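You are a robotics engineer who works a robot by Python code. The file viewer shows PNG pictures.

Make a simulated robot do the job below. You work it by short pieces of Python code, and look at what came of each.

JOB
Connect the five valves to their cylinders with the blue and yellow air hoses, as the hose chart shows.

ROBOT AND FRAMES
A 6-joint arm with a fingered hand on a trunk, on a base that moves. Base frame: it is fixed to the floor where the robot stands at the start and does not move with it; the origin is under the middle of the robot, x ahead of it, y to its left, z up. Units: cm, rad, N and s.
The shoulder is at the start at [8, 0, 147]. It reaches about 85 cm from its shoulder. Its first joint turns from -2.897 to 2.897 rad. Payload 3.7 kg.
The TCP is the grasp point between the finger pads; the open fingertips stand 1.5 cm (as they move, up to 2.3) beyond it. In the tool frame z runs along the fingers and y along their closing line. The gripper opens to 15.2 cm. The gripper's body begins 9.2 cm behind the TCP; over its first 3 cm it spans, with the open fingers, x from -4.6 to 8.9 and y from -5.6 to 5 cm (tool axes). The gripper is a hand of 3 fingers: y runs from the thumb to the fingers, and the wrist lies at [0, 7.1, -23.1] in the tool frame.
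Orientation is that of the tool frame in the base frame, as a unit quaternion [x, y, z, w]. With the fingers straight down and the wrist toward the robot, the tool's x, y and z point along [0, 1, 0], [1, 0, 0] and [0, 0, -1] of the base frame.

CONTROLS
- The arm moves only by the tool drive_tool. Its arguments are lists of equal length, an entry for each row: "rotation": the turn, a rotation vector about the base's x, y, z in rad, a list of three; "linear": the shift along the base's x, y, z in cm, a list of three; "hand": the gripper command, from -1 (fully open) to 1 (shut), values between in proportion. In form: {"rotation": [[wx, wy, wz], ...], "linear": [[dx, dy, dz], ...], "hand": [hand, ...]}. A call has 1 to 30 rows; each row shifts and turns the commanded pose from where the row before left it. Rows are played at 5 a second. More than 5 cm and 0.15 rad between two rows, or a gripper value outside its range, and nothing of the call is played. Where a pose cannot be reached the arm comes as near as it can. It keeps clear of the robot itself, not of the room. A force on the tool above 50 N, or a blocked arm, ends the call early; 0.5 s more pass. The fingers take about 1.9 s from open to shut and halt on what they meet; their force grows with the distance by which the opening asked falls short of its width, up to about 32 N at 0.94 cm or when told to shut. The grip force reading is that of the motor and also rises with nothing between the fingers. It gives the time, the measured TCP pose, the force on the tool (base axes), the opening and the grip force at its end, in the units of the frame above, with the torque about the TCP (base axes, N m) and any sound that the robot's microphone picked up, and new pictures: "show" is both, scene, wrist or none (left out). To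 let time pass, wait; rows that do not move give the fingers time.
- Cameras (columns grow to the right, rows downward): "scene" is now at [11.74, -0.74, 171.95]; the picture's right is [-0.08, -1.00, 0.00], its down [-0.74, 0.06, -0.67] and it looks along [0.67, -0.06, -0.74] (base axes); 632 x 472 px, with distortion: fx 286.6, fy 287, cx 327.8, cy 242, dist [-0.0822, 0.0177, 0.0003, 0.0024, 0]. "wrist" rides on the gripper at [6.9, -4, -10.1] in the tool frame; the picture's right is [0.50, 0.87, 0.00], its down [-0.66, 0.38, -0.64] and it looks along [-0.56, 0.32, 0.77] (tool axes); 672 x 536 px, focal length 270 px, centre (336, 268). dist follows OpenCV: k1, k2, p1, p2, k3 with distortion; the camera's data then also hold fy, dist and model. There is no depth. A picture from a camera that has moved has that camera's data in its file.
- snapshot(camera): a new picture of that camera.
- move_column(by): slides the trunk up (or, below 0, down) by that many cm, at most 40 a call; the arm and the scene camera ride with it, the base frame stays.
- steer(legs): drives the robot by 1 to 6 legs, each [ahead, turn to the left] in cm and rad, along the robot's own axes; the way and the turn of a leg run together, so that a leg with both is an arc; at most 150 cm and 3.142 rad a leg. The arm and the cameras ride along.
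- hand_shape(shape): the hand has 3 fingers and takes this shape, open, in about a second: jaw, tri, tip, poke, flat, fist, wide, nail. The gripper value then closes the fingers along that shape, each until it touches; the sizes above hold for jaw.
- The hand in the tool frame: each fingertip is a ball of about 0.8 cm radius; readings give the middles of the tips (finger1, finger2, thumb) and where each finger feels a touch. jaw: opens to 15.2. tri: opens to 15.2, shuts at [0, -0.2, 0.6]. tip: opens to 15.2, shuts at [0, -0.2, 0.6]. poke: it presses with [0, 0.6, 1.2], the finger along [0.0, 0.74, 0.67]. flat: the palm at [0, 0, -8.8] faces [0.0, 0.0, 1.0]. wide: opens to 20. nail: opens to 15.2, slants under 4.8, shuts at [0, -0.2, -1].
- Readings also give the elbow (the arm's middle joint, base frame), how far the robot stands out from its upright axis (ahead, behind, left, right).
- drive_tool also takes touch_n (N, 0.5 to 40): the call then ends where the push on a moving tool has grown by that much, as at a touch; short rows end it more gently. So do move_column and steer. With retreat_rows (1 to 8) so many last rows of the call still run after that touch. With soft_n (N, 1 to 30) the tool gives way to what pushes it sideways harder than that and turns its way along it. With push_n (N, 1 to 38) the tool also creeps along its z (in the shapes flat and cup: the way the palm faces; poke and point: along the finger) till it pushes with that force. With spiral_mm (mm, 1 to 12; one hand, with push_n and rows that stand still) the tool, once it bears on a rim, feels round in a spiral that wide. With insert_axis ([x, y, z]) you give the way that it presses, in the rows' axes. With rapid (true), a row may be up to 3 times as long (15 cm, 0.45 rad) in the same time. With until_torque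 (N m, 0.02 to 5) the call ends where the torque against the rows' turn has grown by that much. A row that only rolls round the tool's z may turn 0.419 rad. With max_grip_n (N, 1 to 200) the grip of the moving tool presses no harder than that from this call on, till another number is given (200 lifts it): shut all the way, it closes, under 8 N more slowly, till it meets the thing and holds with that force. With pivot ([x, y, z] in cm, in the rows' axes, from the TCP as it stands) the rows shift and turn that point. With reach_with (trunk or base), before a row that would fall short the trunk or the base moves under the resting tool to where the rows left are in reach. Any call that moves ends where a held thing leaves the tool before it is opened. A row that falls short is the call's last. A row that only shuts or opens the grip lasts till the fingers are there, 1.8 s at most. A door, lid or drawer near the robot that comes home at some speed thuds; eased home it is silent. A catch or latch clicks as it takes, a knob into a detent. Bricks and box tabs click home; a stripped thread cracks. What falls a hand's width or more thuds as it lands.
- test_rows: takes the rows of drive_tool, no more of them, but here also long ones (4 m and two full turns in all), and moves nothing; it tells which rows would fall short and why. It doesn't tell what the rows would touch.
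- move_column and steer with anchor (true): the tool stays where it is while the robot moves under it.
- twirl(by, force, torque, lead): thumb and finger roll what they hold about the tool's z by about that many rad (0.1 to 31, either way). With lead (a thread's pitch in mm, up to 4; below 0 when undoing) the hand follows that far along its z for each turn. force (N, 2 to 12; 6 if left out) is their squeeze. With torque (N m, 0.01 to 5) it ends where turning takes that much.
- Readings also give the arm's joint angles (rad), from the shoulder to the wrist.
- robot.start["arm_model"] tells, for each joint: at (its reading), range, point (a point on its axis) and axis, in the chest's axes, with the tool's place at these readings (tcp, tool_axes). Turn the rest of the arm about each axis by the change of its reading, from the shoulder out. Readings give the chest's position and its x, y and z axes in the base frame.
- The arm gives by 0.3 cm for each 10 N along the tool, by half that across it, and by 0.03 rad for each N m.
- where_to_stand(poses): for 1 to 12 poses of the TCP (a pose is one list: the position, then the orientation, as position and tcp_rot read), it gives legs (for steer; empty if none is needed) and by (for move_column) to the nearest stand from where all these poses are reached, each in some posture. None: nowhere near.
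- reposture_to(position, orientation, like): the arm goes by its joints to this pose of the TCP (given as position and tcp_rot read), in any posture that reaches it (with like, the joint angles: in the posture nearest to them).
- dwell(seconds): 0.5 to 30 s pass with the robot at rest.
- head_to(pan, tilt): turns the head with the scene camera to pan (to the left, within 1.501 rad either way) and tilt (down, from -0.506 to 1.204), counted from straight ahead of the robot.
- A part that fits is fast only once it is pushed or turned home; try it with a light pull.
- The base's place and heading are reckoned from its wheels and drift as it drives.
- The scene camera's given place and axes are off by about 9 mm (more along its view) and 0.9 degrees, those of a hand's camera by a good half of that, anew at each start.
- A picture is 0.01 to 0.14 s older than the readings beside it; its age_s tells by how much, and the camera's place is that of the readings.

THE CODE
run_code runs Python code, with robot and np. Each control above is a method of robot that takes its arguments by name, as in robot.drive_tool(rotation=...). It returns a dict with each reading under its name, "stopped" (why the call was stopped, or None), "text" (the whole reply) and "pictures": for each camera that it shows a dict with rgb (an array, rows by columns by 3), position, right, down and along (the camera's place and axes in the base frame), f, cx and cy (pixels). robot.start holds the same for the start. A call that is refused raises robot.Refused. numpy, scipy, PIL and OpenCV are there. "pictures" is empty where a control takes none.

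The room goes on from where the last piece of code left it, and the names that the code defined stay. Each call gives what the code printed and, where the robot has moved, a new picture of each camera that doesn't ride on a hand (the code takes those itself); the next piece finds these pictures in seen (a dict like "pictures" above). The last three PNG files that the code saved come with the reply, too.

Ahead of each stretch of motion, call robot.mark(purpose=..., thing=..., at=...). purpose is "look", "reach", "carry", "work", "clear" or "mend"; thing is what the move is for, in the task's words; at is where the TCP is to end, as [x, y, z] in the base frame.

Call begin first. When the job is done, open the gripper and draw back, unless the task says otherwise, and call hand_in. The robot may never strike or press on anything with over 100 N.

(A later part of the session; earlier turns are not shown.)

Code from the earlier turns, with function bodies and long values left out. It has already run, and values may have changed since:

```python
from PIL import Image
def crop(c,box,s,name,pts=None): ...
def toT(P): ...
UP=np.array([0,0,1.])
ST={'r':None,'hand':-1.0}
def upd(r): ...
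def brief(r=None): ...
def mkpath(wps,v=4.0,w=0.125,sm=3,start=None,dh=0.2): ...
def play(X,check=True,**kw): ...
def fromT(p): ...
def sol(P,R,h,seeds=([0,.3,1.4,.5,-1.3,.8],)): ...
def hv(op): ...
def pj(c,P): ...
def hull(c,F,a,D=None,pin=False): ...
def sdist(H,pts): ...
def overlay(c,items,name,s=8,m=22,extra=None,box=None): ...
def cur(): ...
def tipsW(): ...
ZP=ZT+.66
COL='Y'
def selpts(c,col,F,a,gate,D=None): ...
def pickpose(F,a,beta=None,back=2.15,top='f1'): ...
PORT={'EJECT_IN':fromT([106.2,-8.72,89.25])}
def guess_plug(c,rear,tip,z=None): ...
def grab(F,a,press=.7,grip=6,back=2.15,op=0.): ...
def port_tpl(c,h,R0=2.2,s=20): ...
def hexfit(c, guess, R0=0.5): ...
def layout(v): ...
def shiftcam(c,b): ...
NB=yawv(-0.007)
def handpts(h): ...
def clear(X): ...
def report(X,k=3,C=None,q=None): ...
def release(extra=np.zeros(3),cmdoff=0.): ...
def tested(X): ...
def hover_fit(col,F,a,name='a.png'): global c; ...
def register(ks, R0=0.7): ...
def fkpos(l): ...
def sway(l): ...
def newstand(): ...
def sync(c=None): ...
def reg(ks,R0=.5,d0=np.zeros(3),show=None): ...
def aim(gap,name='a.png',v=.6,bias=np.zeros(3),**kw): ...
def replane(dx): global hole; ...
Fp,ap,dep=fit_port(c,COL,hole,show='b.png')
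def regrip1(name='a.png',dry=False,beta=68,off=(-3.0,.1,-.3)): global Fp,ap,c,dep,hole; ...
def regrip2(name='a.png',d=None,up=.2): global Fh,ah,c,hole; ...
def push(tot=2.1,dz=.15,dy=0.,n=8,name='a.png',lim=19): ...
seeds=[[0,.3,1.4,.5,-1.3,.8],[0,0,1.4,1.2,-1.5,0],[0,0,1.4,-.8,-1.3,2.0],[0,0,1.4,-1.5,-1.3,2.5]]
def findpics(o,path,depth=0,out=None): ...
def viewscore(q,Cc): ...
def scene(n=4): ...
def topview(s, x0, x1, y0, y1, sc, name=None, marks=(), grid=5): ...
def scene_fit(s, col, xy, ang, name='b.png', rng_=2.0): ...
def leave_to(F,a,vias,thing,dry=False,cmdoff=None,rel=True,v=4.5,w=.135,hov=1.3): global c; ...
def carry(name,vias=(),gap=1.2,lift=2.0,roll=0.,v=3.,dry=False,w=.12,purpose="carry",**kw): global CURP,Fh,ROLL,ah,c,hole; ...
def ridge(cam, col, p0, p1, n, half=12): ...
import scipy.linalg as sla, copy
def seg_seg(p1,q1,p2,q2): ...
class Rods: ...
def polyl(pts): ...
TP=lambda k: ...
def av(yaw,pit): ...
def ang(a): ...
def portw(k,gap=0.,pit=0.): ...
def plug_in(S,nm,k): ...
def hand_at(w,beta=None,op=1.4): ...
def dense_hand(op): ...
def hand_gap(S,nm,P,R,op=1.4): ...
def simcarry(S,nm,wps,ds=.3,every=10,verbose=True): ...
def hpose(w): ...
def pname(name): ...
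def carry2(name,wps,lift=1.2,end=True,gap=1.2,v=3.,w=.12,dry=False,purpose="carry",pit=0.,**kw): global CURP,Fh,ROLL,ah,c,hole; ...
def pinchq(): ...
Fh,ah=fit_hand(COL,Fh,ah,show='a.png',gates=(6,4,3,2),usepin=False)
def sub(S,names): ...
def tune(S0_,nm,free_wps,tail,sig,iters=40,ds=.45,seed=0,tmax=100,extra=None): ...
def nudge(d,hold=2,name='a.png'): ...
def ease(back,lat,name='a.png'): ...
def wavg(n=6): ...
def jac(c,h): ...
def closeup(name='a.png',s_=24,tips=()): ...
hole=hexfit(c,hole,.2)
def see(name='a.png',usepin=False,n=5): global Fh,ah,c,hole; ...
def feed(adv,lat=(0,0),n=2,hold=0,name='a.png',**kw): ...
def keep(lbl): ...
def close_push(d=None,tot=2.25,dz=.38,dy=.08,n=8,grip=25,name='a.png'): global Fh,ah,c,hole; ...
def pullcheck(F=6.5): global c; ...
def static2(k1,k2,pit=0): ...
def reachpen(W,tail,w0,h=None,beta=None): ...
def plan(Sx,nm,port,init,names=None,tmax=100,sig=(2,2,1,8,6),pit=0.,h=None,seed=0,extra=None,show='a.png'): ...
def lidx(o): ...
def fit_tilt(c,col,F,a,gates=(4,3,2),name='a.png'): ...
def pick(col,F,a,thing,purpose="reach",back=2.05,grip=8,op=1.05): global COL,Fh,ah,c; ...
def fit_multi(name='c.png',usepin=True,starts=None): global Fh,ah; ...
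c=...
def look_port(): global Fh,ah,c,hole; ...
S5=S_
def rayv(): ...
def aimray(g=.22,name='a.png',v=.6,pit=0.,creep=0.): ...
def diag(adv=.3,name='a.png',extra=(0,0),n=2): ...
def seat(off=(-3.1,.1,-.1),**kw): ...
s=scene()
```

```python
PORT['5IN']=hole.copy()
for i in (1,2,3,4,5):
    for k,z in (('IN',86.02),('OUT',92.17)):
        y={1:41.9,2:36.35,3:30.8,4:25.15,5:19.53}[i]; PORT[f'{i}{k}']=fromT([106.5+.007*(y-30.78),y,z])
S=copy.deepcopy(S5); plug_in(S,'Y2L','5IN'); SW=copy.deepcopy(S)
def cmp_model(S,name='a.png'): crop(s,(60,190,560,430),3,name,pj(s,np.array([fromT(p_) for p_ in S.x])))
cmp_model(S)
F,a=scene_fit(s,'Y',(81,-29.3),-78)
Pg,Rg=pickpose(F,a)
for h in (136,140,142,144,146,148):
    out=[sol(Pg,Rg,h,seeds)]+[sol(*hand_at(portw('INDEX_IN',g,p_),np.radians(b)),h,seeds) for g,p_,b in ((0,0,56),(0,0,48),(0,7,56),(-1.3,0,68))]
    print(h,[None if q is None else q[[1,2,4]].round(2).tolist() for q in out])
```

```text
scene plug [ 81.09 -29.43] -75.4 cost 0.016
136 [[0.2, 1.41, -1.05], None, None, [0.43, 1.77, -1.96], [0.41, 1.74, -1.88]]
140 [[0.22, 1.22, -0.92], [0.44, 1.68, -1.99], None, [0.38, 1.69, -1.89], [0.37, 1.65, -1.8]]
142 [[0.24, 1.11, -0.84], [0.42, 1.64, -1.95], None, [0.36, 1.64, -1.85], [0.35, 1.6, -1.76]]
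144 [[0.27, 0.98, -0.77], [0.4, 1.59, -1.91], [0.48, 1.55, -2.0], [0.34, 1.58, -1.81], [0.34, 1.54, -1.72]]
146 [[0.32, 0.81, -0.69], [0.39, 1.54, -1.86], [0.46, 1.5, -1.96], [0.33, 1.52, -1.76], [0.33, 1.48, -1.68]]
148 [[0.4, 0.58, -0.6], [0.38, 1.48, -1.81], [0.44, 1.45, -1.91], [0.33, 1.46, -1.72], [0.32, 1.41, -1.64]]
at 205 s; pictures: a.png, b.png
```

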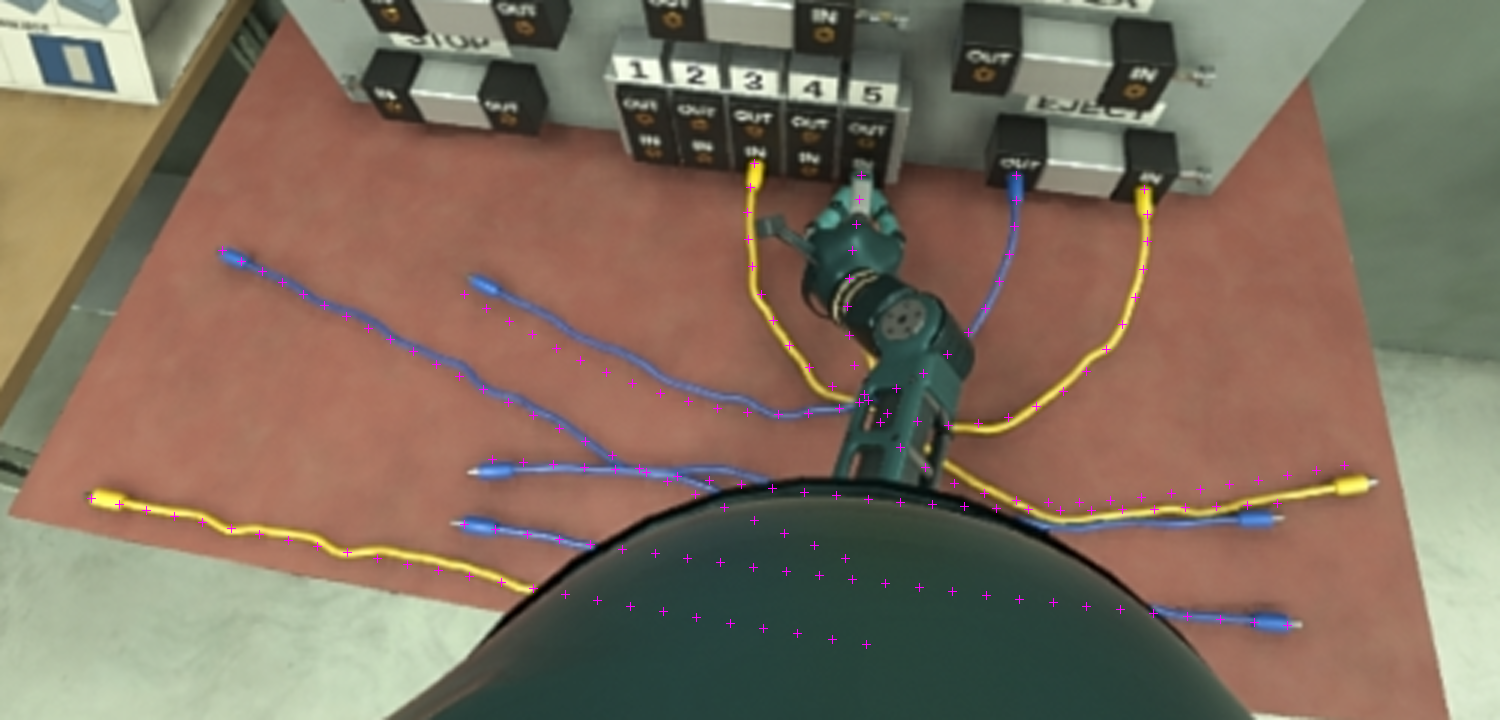

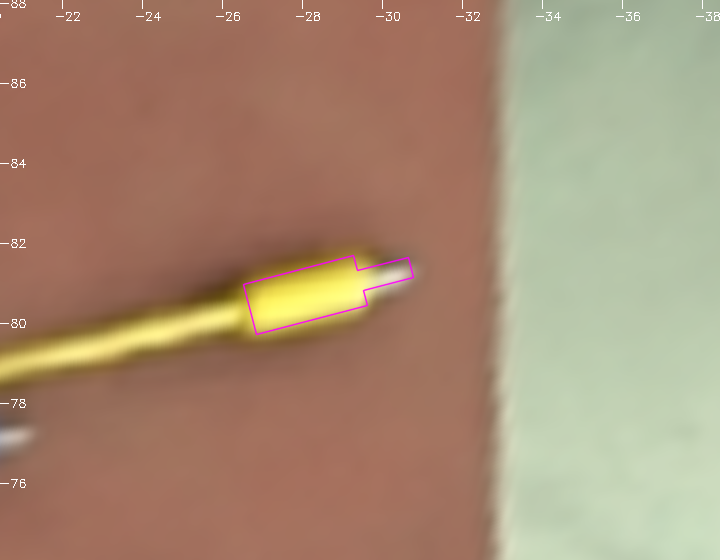

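```python
S=copy.deepcopy(SW); simcarry(S,'Y2R',[(*(toT(F)-2*toT(a)),-75.4,0)],verbose=False); S.unclamp('Y2R'); SW=copy.deepcopy(S)
W6,S6=plan(SW,'Y2R','INDEX_IN',[(85,-22,88,-58,25),(92,-13,96,-32,35),(98,-5,102.5,-10,20)],names=['Y1','B1','Y2'],tmax=200,sig=(1.5,1.5,1,7,5),h=145.5,pit=3)
```

```text
cost 1.047 -> 0.937 its 73
[(81.4, -22.5, 86.0, -44.6, 26.3), (88.7, -13.5, 101.0, -28.9, 51.8), (101.5, -1.0, 103.3, 20.7, 42.2)] reach 0.0
   x    y    z  yaw pit | axial left up  Mnose Myaw gap_mm
[[ 81 -27  83 -75   0 -15   8 -27  90 -74  29]
 [ 81 -26  85 -65  10  56  -5 -22  40 -77  30]
 [ 81 -24  86 -51  21  60 -17 -27   1 -88  25]
 [ 82 -22  88 -43  29  33 -17 -25   1 -69  26]
 [ 84 -20  90 -40  34   8 -12 -23  24 -49  33]
 [ 85 -18  93 -37  39 -11  -7 -20  21 -46  34]
 [ 86 -16  96 -34  43 -24  -5 -17  10 -41  34]
 [ 88 -15  99 -31  48 -28  -6 -16  15 -21  35]
 [ 89 -13 101 -26  51 -27  -8 -15  26   9  36]
 [ 92 -10 102 -16  49 -26 -10 -16  38  27  39]
 [ 94  -8 102  -6  47 -27 -10 -16  45  24  41]
 [ 97  -5 102   3  46 -29  -9 -16  57  17  43]
 [100  -3 103  13  44 -30  -8 -18  74   3  46]
 [101  -1 103  18  38 -29  -7 -21 108  -1  50]
 [101  -2 104   9  23 -20  -9 -28 192  32  62]
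 [100  -3 104   0   7 -11 -10 -32 267  54  73]
 [103  -3 104   0   3 -11  -8 -36 297  37  76]]
max idx 1.0
{'B1L': [88.0, 59.0, 83.0, 73.0], 'B2L': [75.0, 51.0, 83.0, 90.0], 'B2R': [75.0, -21.0, 83.0, -87.0], 'B3L': [91.0, 86.0, 83.0, 72.0], 'B3R': [70.0, 18.0, 83.0, -106.0], 'B4L': [68.0, 51.0, 83.0, 90.0], 'B4R': [68.0, -20.0, 83.0, -90.0], 'Y3L': [65.0, 87.0, 83.0, 89.0], 'Y3R': [63.0, 15.0, 83.0, -91.0]}
at 205 s; pictures: a.png
```

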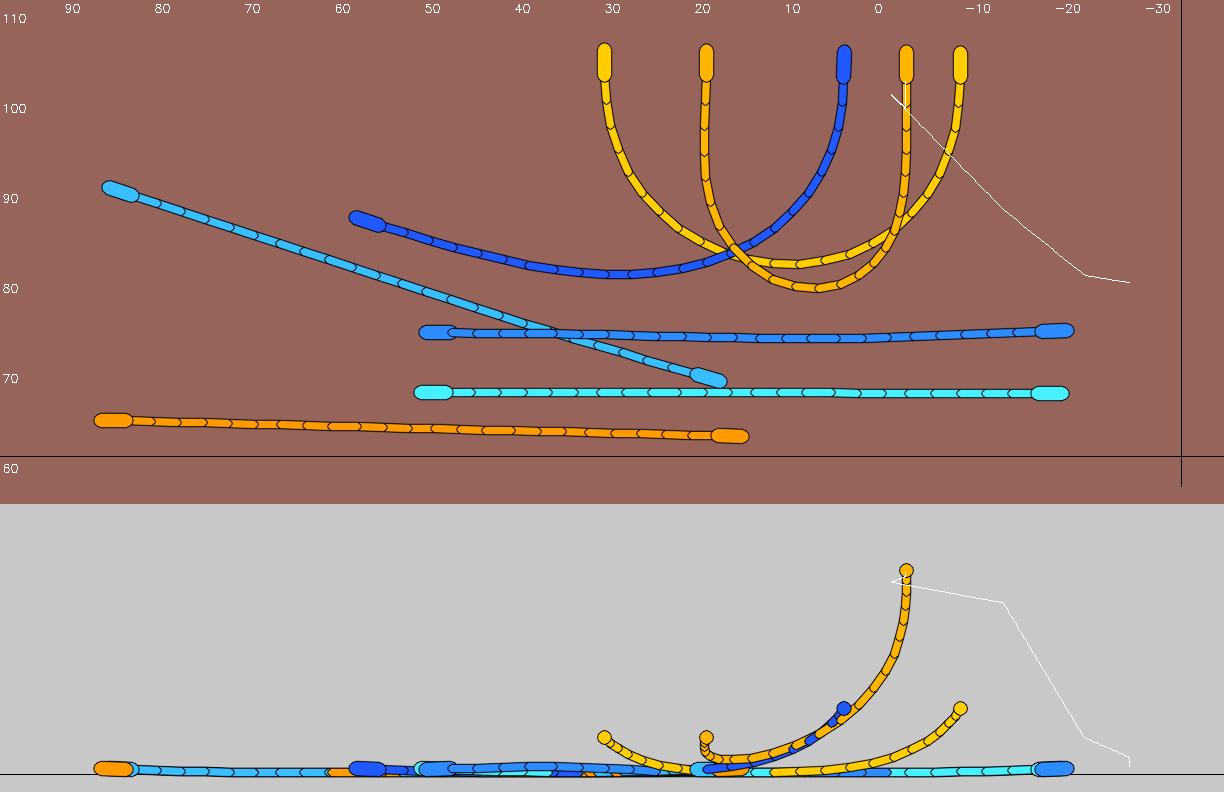

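```python
def letgo():
    global c
    P,R=cur(); f=np.array(ST['r'].get('mean force',ST['r']['force'])); off=-f/30.
    ST['hand']=hv(3.6)
    X1=mkpath([(P-.8*NB+.3*UP,R,None,.6),(P-2.6*NB+2.2*UP,R,None,1.5)],sm=1,start=(P+off,R)); X1=np.r_[X1[:1],X1]
    robot.mark(purpose="clear",thing="the plugged hose",at=X1[-1,:3].tolist())
    r=play(X1); c=sync(); overlay(c,[],'c.png',6,box=(250,130,420,300))
    if r['stopped']: brief(); raise Exception('stopped')
def trunk(by):
    r=upd(robot.move_column(by=by)); newstand(); brief(); return r
letgo()
robot.mark(purpose="reach",thing="second yellow air hose, right plug",at=Pg.tolist())
trunk(5.5)
vias=[([95,6,95],.2),([85,-19,91],.75)]
leave_to(F,a,vias,'',rel=False,dry=True)
leave_to(F,a,vias,'second yellow air hose, right plug',rel=False)
F,a=hover_fit('Y',F,a)
Image.fromarray(c['rgb']).save('b.png')
```

```text
t 209.4 stop None P [102.96, -3.76, 93.99] F [-0.3, 0.8, 0.8] w 3.48 ff 0.1 q [0.241, -0.082, 0.0, 1.597, 0.874, -1.073, 0.183] chest z 145.32
   fingertips [[2.18, 1.29, 0.62], [-2.21, 1.26, 0.56], [0.06, -2.58, 0.64]]
[[  0.24  -0.08   1.6    0.87  -1.07   0.18   0.   101.08  19.75  94.01   2.77   9.69]
 [  0.35  -0.12   1.65   0.88  -1.12   0.18   0.    99.36  15.85  94.29   4.48   9.96]
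 [  0.6   -0.15   1.71   0.89  -1.23   0.17   0.    95.92   8.03  94.71   7.91  10.37]
 [  0.8   -0.14   1.7    0.88  -1.26   0.2    0.    92.67   0.18  94.07  11.26   9.8 ]
 [  0.95  -0.08   1.63   0.84  -1.22   0.28   0.    89.53  -7.68  92.81  14.61   8.63]
 [  1.05   0.02   1.5    0.8   -1.14   0.38   0.    86.38 -15.52  91.52  16.89   7.42]
 [  1.11   0.13   1.32   0.73  -1.     0.5    0.    83.07 -22.62  89.51  17.59   5.47]
 [  1.14   0.24   1.08   0.71  -0.83   0.55   0.    80.81 -26.84  86.79  18.2    2.79]
 [  1.14   0.28   0.97   0.75  -0.77   0.51   0.    80.55 -27.34  85.38  18.28   1.38]
 [  1.14   0.28   0.97   0.75  -0.77   0.51   0.    80.55 -27.34  85.38  18.28   1.38]]
t 212.9 stop None P [72.13, -44.95, 85.52] F [-0.5, 0.0, -0.1] w 2.6 ff 0.0 q [1.14, 0.272, 0.0, 0.974, 0.752, -0.761, 0.504] chest z 145.32
   fingertips [[1.84, 0.98, 0.64], [-1.86, 0.98, 0.53], [0.0, -2.23, 0.59]]
   joints allow a turn about the tool's z of [1.396, -2.618]
plug [ 80.84 -29.69  82.56] [ 0.24 -0.97  0.  ] 0.41 114
at 213 s; pictures: scene, c.png, a.png, b.png
```

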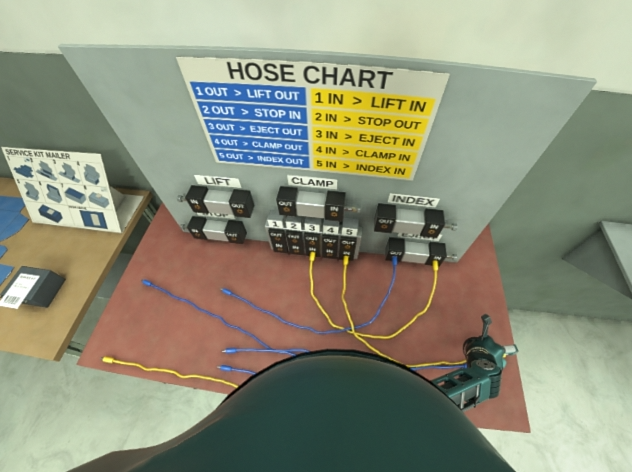

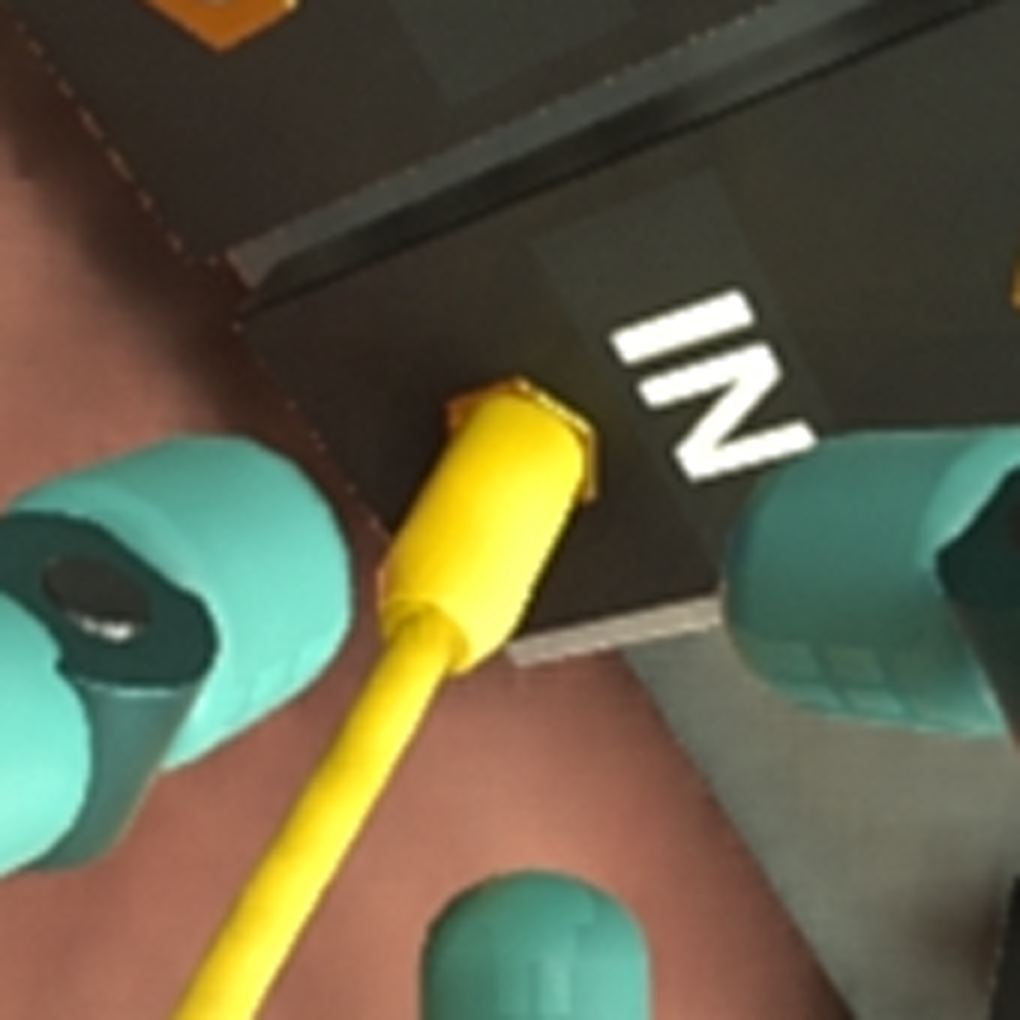

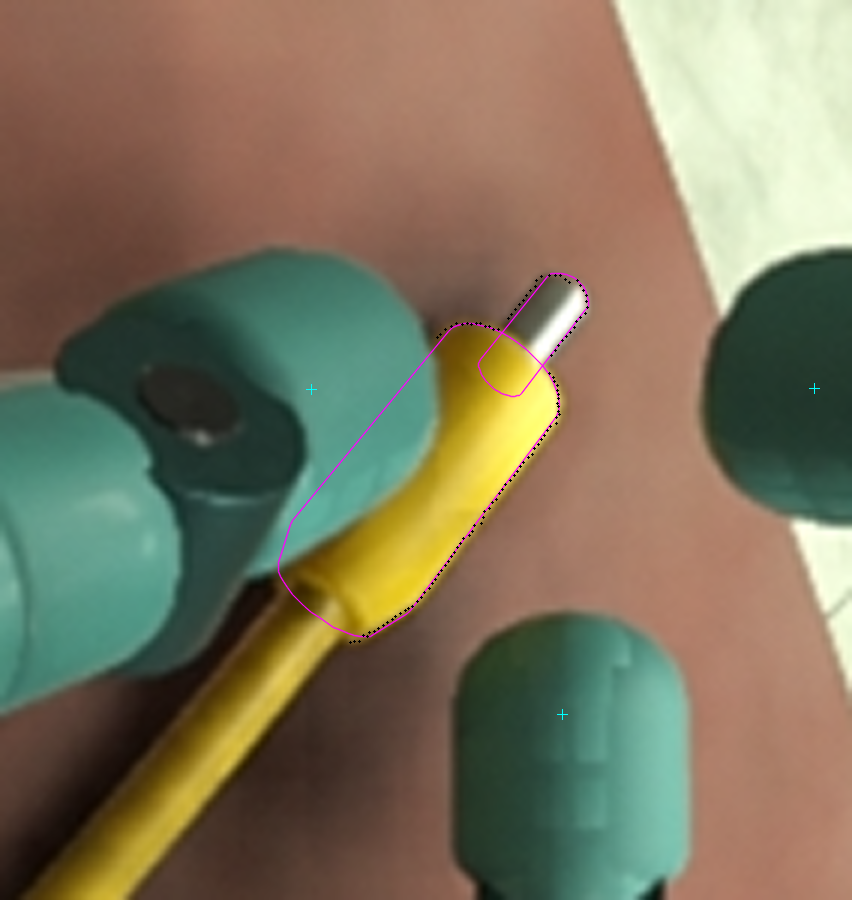

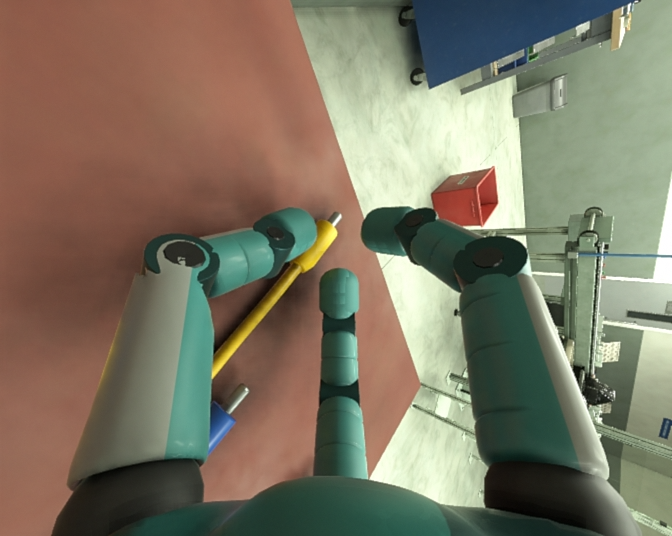

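```python
def pick(col,F,a,thing,purpose="reach",back=2.05,grip=8,op=1.05):
    global Fh,ah,c,COL
    COL=col; F0=F.copy(); a0=a.copy(); a=a-UP*a[2]; a/=np.linalg.norm(a); F=np.array([F[0],F[1],ZP])
    robot.mark(purpose=purpose,thing=thing,at=pickpose(F,a)[0].tolist())
    c=grab(F,a,grip=grip,op=op,back=back); c=wavg(4); P,R=cur()
    fit_multi('c.png',starts=[(R.T@(F0-P),R.T@a0)]); pinchq(); keep('picked')
    t=ST['r'].get('touch',[None]*3); assert t[1] is not None and t[2] is not None
def midlook():
    global c
    c=wavg(4); fit_multi(starts=[(Fh,ah)],name='a.png'); pinchq(); keep('lifted')
pick('Y',F,a,'second yellow air hose, right plug')
W6=[(82,-22.5,86.5,-52,16),(89,-13.5,97,-30,30),(98,-4.5,102.8,-3,22),portw('INDEX_IN',2.6,8)]
carry2('INDEX_IN',W6,dry=True,pit=3)
ok=carry2('INDEX_IN',W6[:1],end=False,v=2.5)
if ok: midlook()
```

```text
t 214.8 stop None P [72.36, -45.45, 83.79] F [0.1, 0.6, 7.1] w 1.88 ff 8.2 q [1.141, 0.337, 0.0, 0.794, 0.857, -0.677, 0.367] chest z 145.45
   mean force [0.82, 0.5, 7.0]
   fingertips [[0.51, 0.27, 0.11], [-1.24, 0.68, 0.44], [-0.01, -1.48, 0.43]]
   touch [[0.05, 0.11, 0.82], [-0.99, 0.19, 0.43], [-0.38, -1.15, 0.92]]
   joints allow a turn about the tool's z of [0.873, -1.92]
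tips [[80.86, -28.23, 84.23], [79.55, -28.06, 82.96], [81.95, -27.42, 82.97]]
inhand F [0.18 0.08 2.08] a [0.47 0.28 0.84] beta 56.7 lat -0.6 d [1.4  1.25 1.25] back [1.43 1.86 1.91] n 45 32 rms 0.32
d23 2.49 offset(touch) -0.21 offset(fit) -0.12 top 0.58 True
[[  1.14   0.35   0.76   0.88  -0.66   0.34   0.    80.73 -27.82  83.62  18.15  -0.07]
 [  1.14   0.33   0.82   0.84  -0.69   0.4    0.    80.73 -27.82  84.3   18.15   0.61]
 [  1.16   0.26   0.93   0.9   -0.76   0.26   0.    80.98 -26.66  85.54  18.96   1.84]
 [  1.23   0.2    0.96   1.08  -0.86  -0.13   0.    81.5  -24.28  86.64  20.83   2.88]
 [  1.27   0.15   1.     1.17  -0.99  -0.38   0.    82.68 -21.54  88.67  21.59   4.47]
 [  1.26   0.09   1.15   1.2   -1.13  -0.44   0.    85.07 -18.18  92.38  19.22   7.73]
 [  1.22   0.05   1.28   1.22  -1.24  -0.47   0.    87.69 -14.72  96.3   16.64  10.97]
 [  1.15   0.06   1.39   1.18  -1.38  -0.41   0.    90.98 -11.12  99.41  13.49  14.  ]
 [  1.05   0.12   1.46   1.12  -1.54  -0.29   0.    94.8   -7.42 101.86   9.82  17.08]
 [  0.95   0.2    1.52   1.04  -1.68  -0.12   0.    98.21  -4.33 103.83   6.27  19.59]
 [  0.84   0.3    1.56   0.93  -1.8    0.12   0.   100.73  -2.89 104.9    3.55  21.23]
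 [  0.8    0.35   1.55   0.89  -1.84   0.21   0.   101.86  -2.7  105.35   2.36  21.67]
 [  0.8    0.35   1.55   0.89  -1.84   0.21   0.   101.86  -2.7  105.35   2.36  21.67]]
t 217.1 stop None P [74.36, -40.35, 87.25] F [0.3, 0.5, -0.1] w 1.5 ff 3.4 q [1.285, 0.166, 0.0, 0.96, 1.161, -0.958, -0.372] chest z 145.21
   fingertips [[0.87, 0.5, 0.41], [-1.28, 0.7, 0.56], [0.01, -1.65, 0.6]]
   touch [None, [-1.02, 0.17, 0.55], [-0.4, -1.09, 0.66]]
   joints allow a turn about the tool's z of [0.698, -3.142]
inhand F [0.12 0.05 2.29] a [0.42 0.29 0.86] beta 59.2 lat -2.4 d [1.72 1.34 1.34] back [1.16 1.88 1.99] n 46 29 rms 0.34
inhand F [0.11 0.06 2.31] a [0.42 0.29 0.86] beta 59.6 lat -2.6 d [1.71 1.34 1.34] back [1.19 1.9  2.01] n 47 29 rms 0.32
d23 2.68 offset(touch) -0.06 offset(fit) -0.08 top 1.0 False
at 217 s; pictures: scene, c.png, a.png
```

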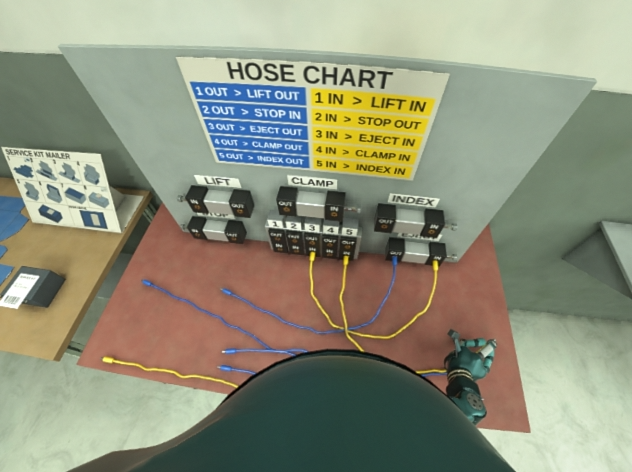

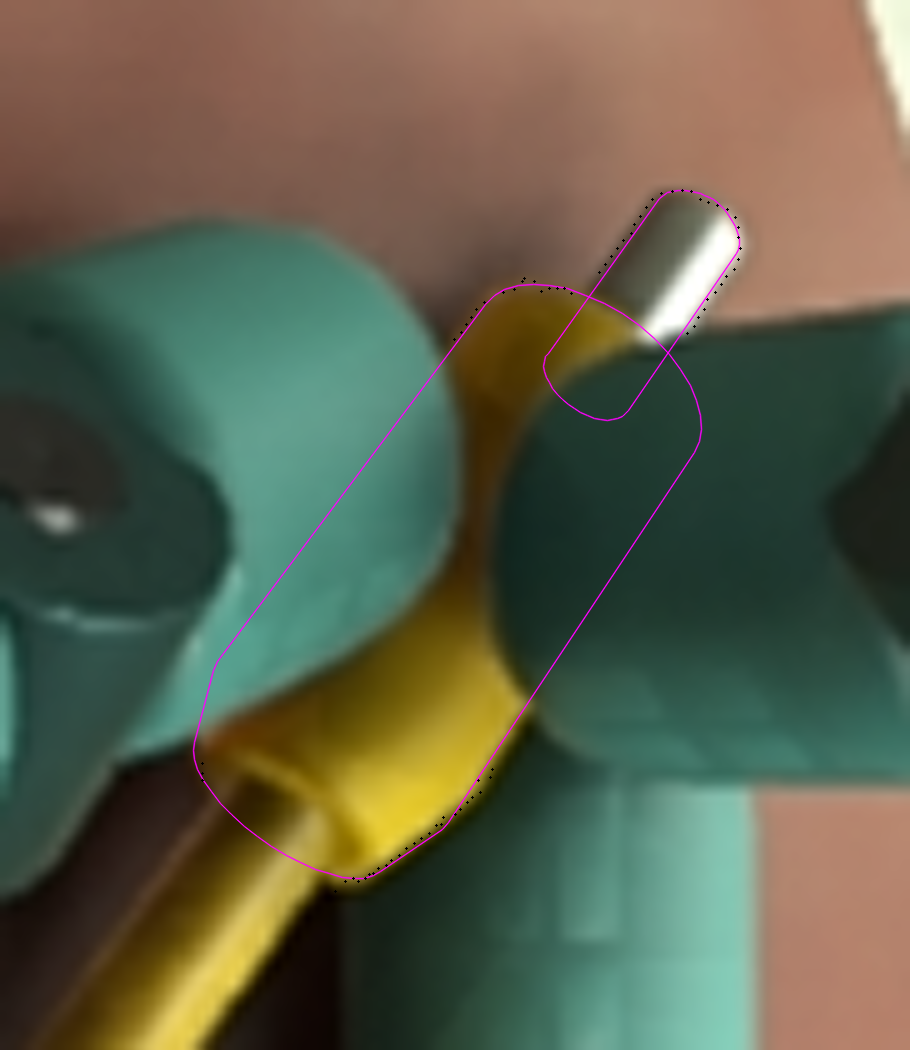

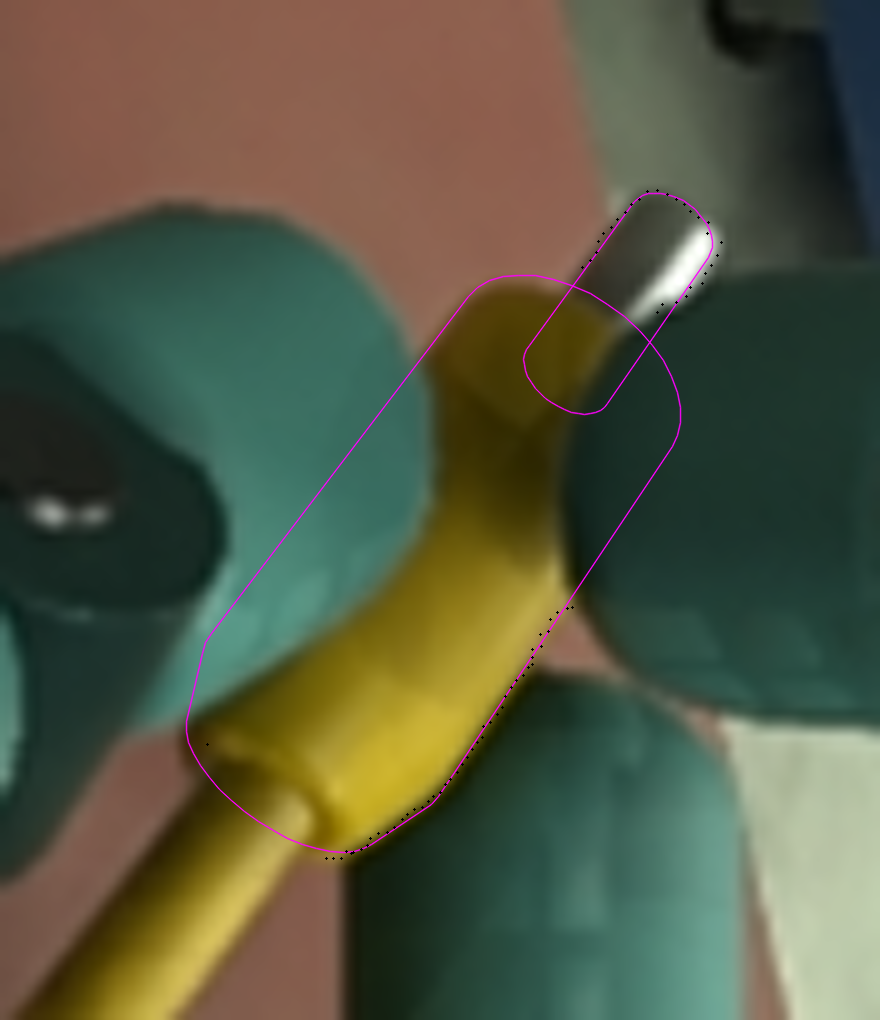

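```python
s=scene(); crop(s,(255,180,460,275),7,'c.png',pj(s,np.array([PORT[k] for k in PORT])))
ok=carry2('INDEX_IN',W6[1:],lift=0,v=3.2,pit=3)
Image.fromarray(sync()['rgb']).save('b.png')
```

```text
t 220.7 stop None P [98.45, -25.86, 105.38] F [0.8, -0.3, -0.1] w 1.64 ff 3.1 q [0.827, 0.353, 0.0, 1.52, 0.944, -1.847, 0.134] chest z 145.21
   fingertips [[0.87, 0.5, 0.41], [-1.15, 0.71, 0.54], [-0.02, -1.57, 0.52]]
   touch [None, [-1.01, 0.13, 0.69], [-0.4, -1.06, 0.59]]
   joints allow a turn about the tool's z of [2.793, -2.967]
inhand F [0.28 0.06 2.17] a [0.55 0.3  0.78] beta 51.3 lat 0.7 d [1.67 1.29 1.3 ] back [0.92 1.86 1.95] n 70 26 rms 0.37
hole [106.25  -2.67 104.9 ] tip-hole [-1.3   0.19  0.04] axis [0.98 0.05 0.2 ]
d23 2.54 offset(touch) -0.16 offset(fit) -0.25 top 1.0 False
at 221 s; pictures: scene, c.png, a.png, b.png
```

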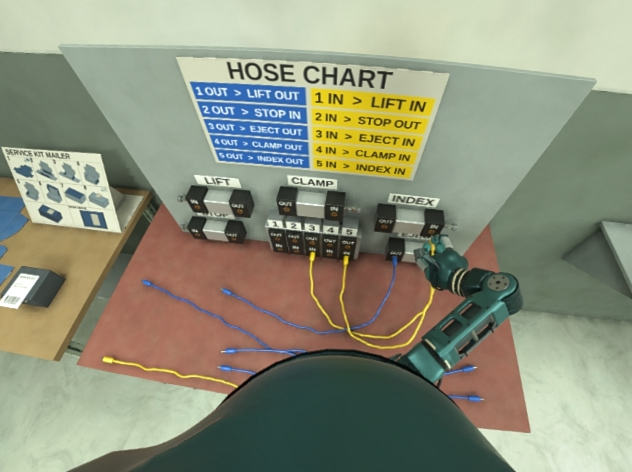

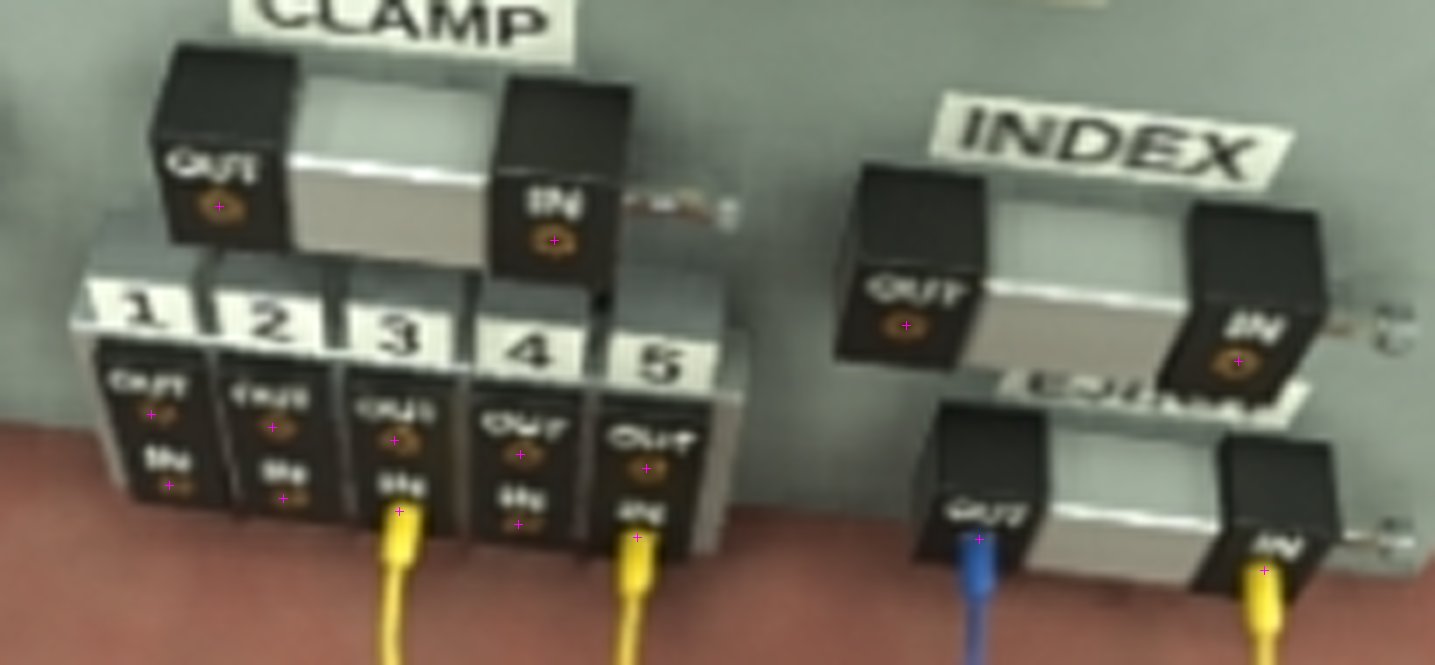

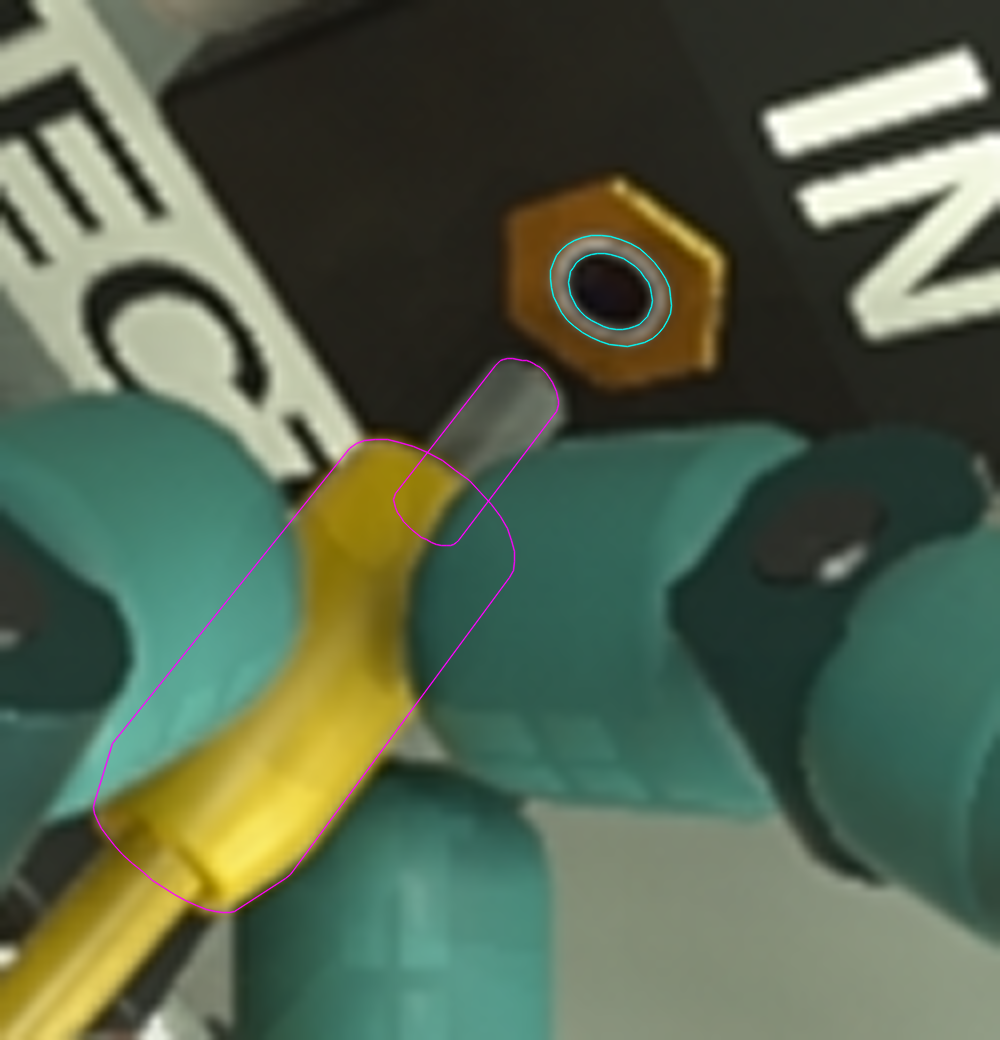

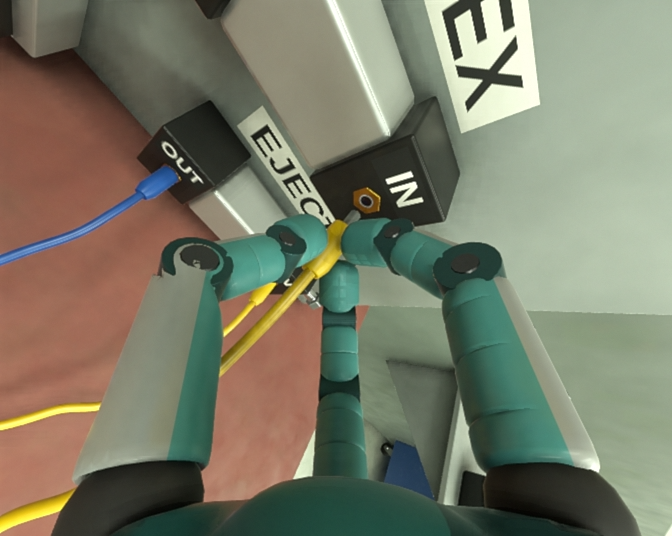

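```python
import inspect
aimray(.22,pit=4,creep=.05)
```

```text
t 221.6 stop None P [99.54, -25.9, 105.93] F [-0.4, 0.2, -0.2] w 1.64 ff 3.9 q [0.749, 0.391, 0.0, 1.58, 0.838, -1.881, 0.319] chest z 145.21
   fingertips [[0.87, 0.5, 0.41], [-1.15, 0.71, 0.54], [-0.02, -1.57, 0.52]]
   touch [None, [-1.04, 0.09, 0.68], [-0.4, -1.12, 0.59]]
   joints allow a turn about the tool's z of [2.443, -3.316]
inhand F [0.28 0.11 2.17] a [0.54 0.33 0.77] beta 50.8 lat -0.8 d [1.66 1.29 1.29] back [0.92 1.84 2.  ] n 73 0 rms 0.33
t 221.6 hole [106.25  -2.69 104.88] px [357.67 213.12] tip-hole [-0.21  0.17  0.19] px [-0.39 -0.12] axis [ 1.   -0.03  0.08] F [-0.44  0.1  -0.2 ]
d23 2.54 offset(touch) -0.19 offset(fit) -0.25 top 1.0 False
at 222 s; pictures: scene, a.png
```

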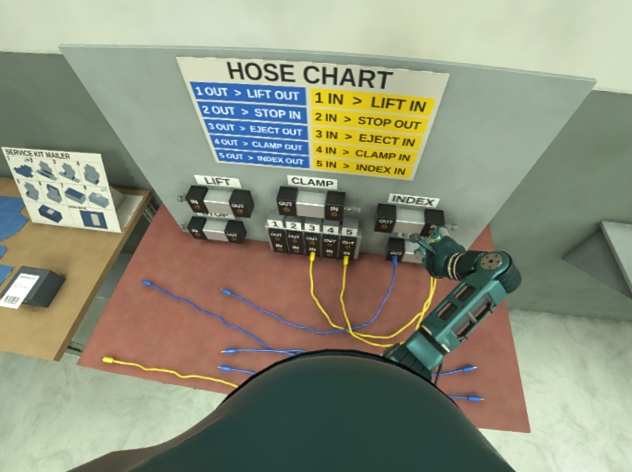

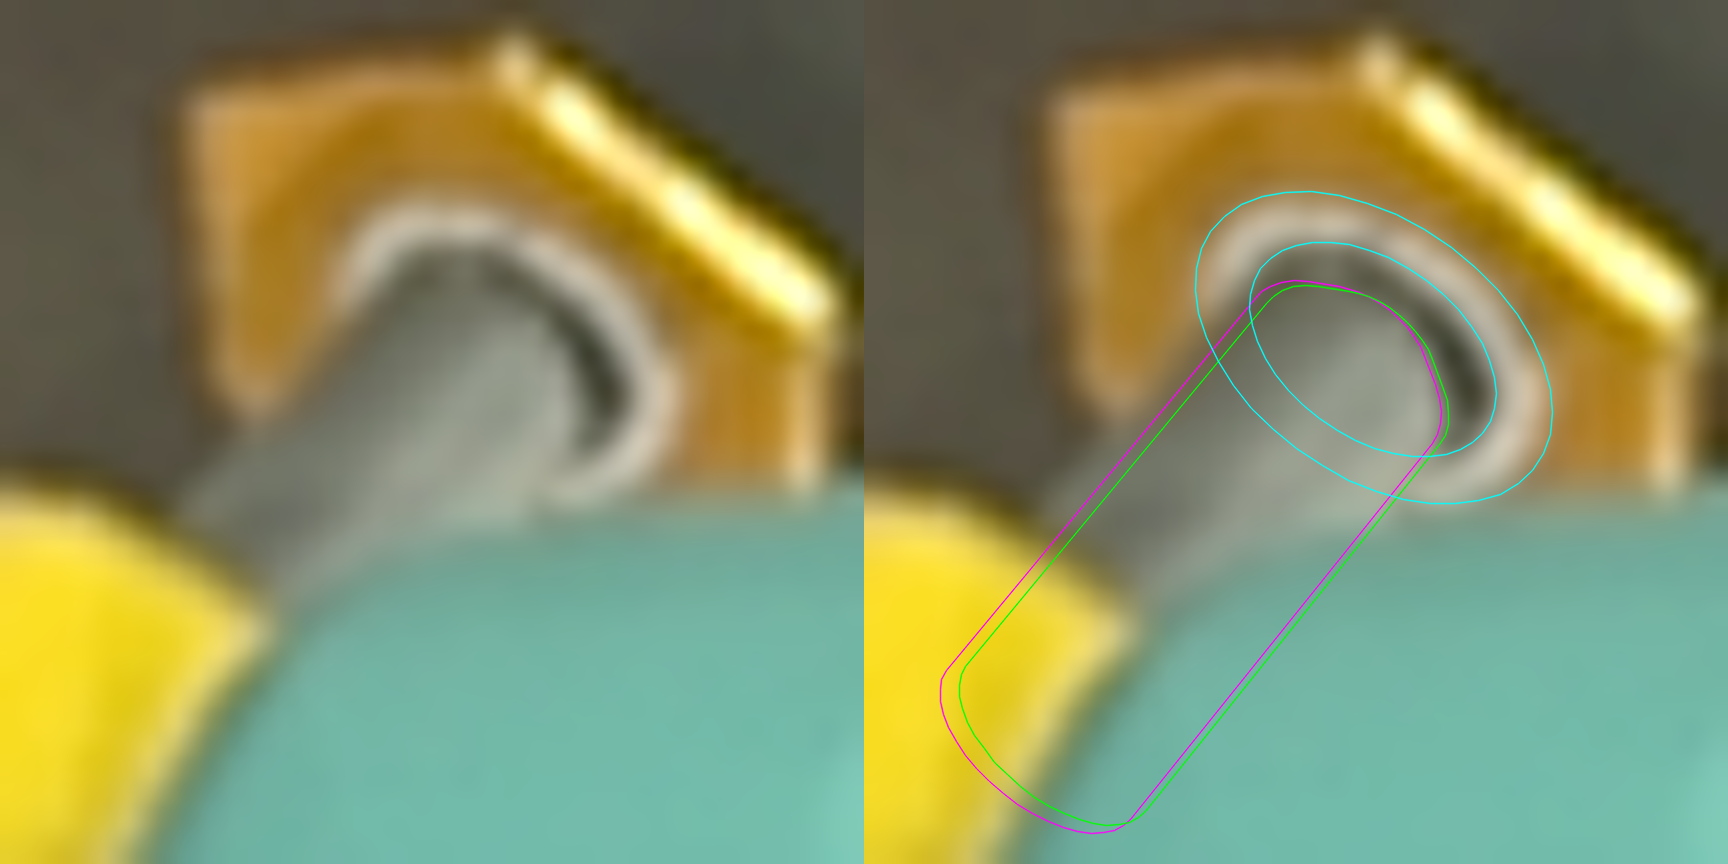

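```python
diag(.3)
```

```text
lateral fix [-0.   -0.01  0.02]
t 222.2 stop None P [99.76, -26.09, 105.68] F [0.0, 0.2, -0.6] w 1.65 ff 3.6 q [0.749, 0.4, 0.0, 1.553, 0.834, -1.869, 0.304] chest z 145.21
   fingertips [[0.87, 0.5, 0.41], [-1.15, 0.71, 0.54], [-0.02, -1.57, 0.52]]
   touch [None, [-0.96, 0.1, 0.59], [-0.42, -0.99, 0.62]]
   joints allow a turn about the tool's z of [2.443, -3.316]
inhand F [0.3  0.13 2.18] a [0.54 0.33 0.77] beta 50.6 lat -1.0 d [1.65 1.29 1.29] back [0.93 1.85 2.02] n 70 0 rms 0.26
t 222.2 hole [106.25  -2.71 104.84] px [356.92 213.24] tip-hole [ 0.11 -0.07 -0.04] px [ 0.88 -0.25] axis [ 1.   -0.03  0.09] F [-0.05  0.19 -0.6 ]
d23 2.54 offset(touch) -0.12 offset(fit) -0.24 top 1.0 False
at 222 s; pictures: scene, a.png
```

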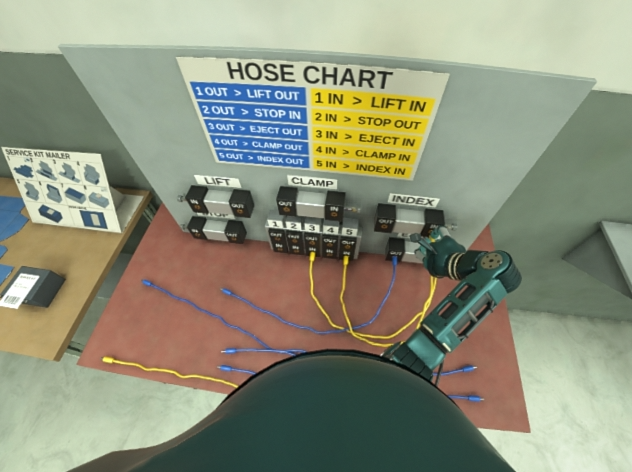

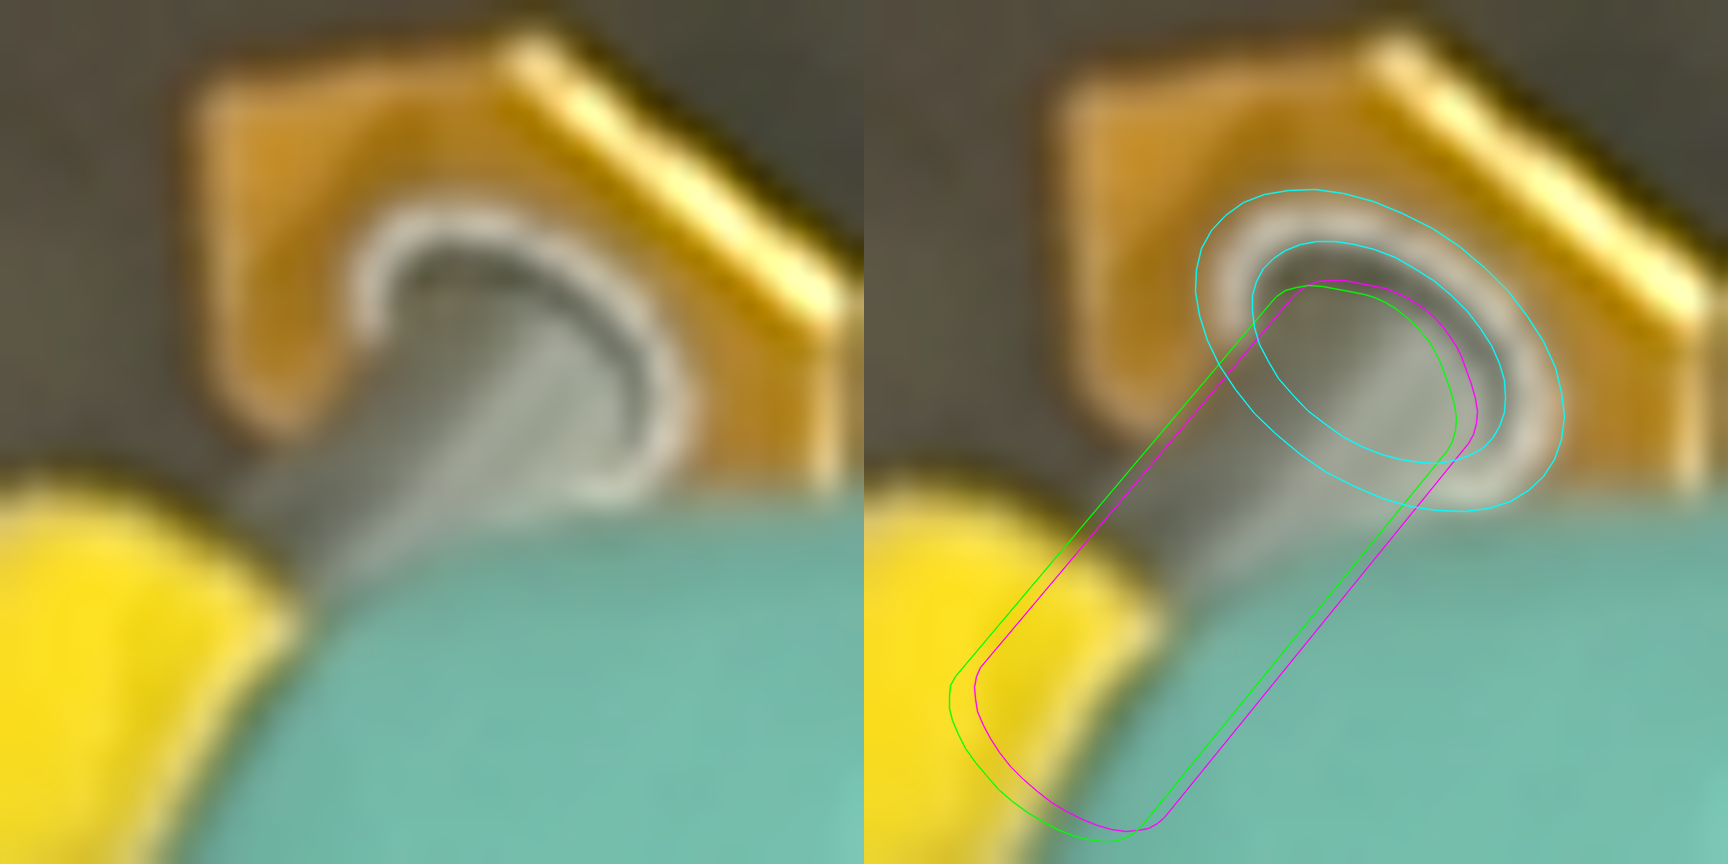

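```python
feed(.25,(.04,0))
```

```text
t 223.3 stop None P [99.89, -26.31, 105.62] F [-2.5, 0.6, -0.4] w 1.64 ff 4.3 q [0.747, 0.405, 0.0, 1.543, 0.833, -1.866, 0.302] chest z 145.23
   fingertips [[0.87, 0.5, 0.41], [-1.15, 0.71, 0.54], [-0.02, -1.57, 0.52]]
   touch [None, [-1.04, 0.15, 0.62], [-0.46, -1.1, 0.6]]
   joints allow a turn about the tool's z of [2.443, -3.316]
inhand F [0.27 0.1  2.19] a [0.54 0.32 0.78] beta 51.0 lat -0.5 d [1.68 1.3  1.3 ] back [0.93 1.86 1.99] n 72 0 rms 0.24
t 223.3 hole [106.24  -2.75 104.84] px [355.88 214.02] tip-hole [ 0.21 -0.08 -0.11] px [ 0.94 -1.29] axis [ 1.   -0.02  0.08] F [-2.57  0.01 -0.4 ]
d23 2.54 offset(touch) -0.18 offset(fit) -0.26 top 1.0 False
at 223 s; pictures: scene, a.png
```

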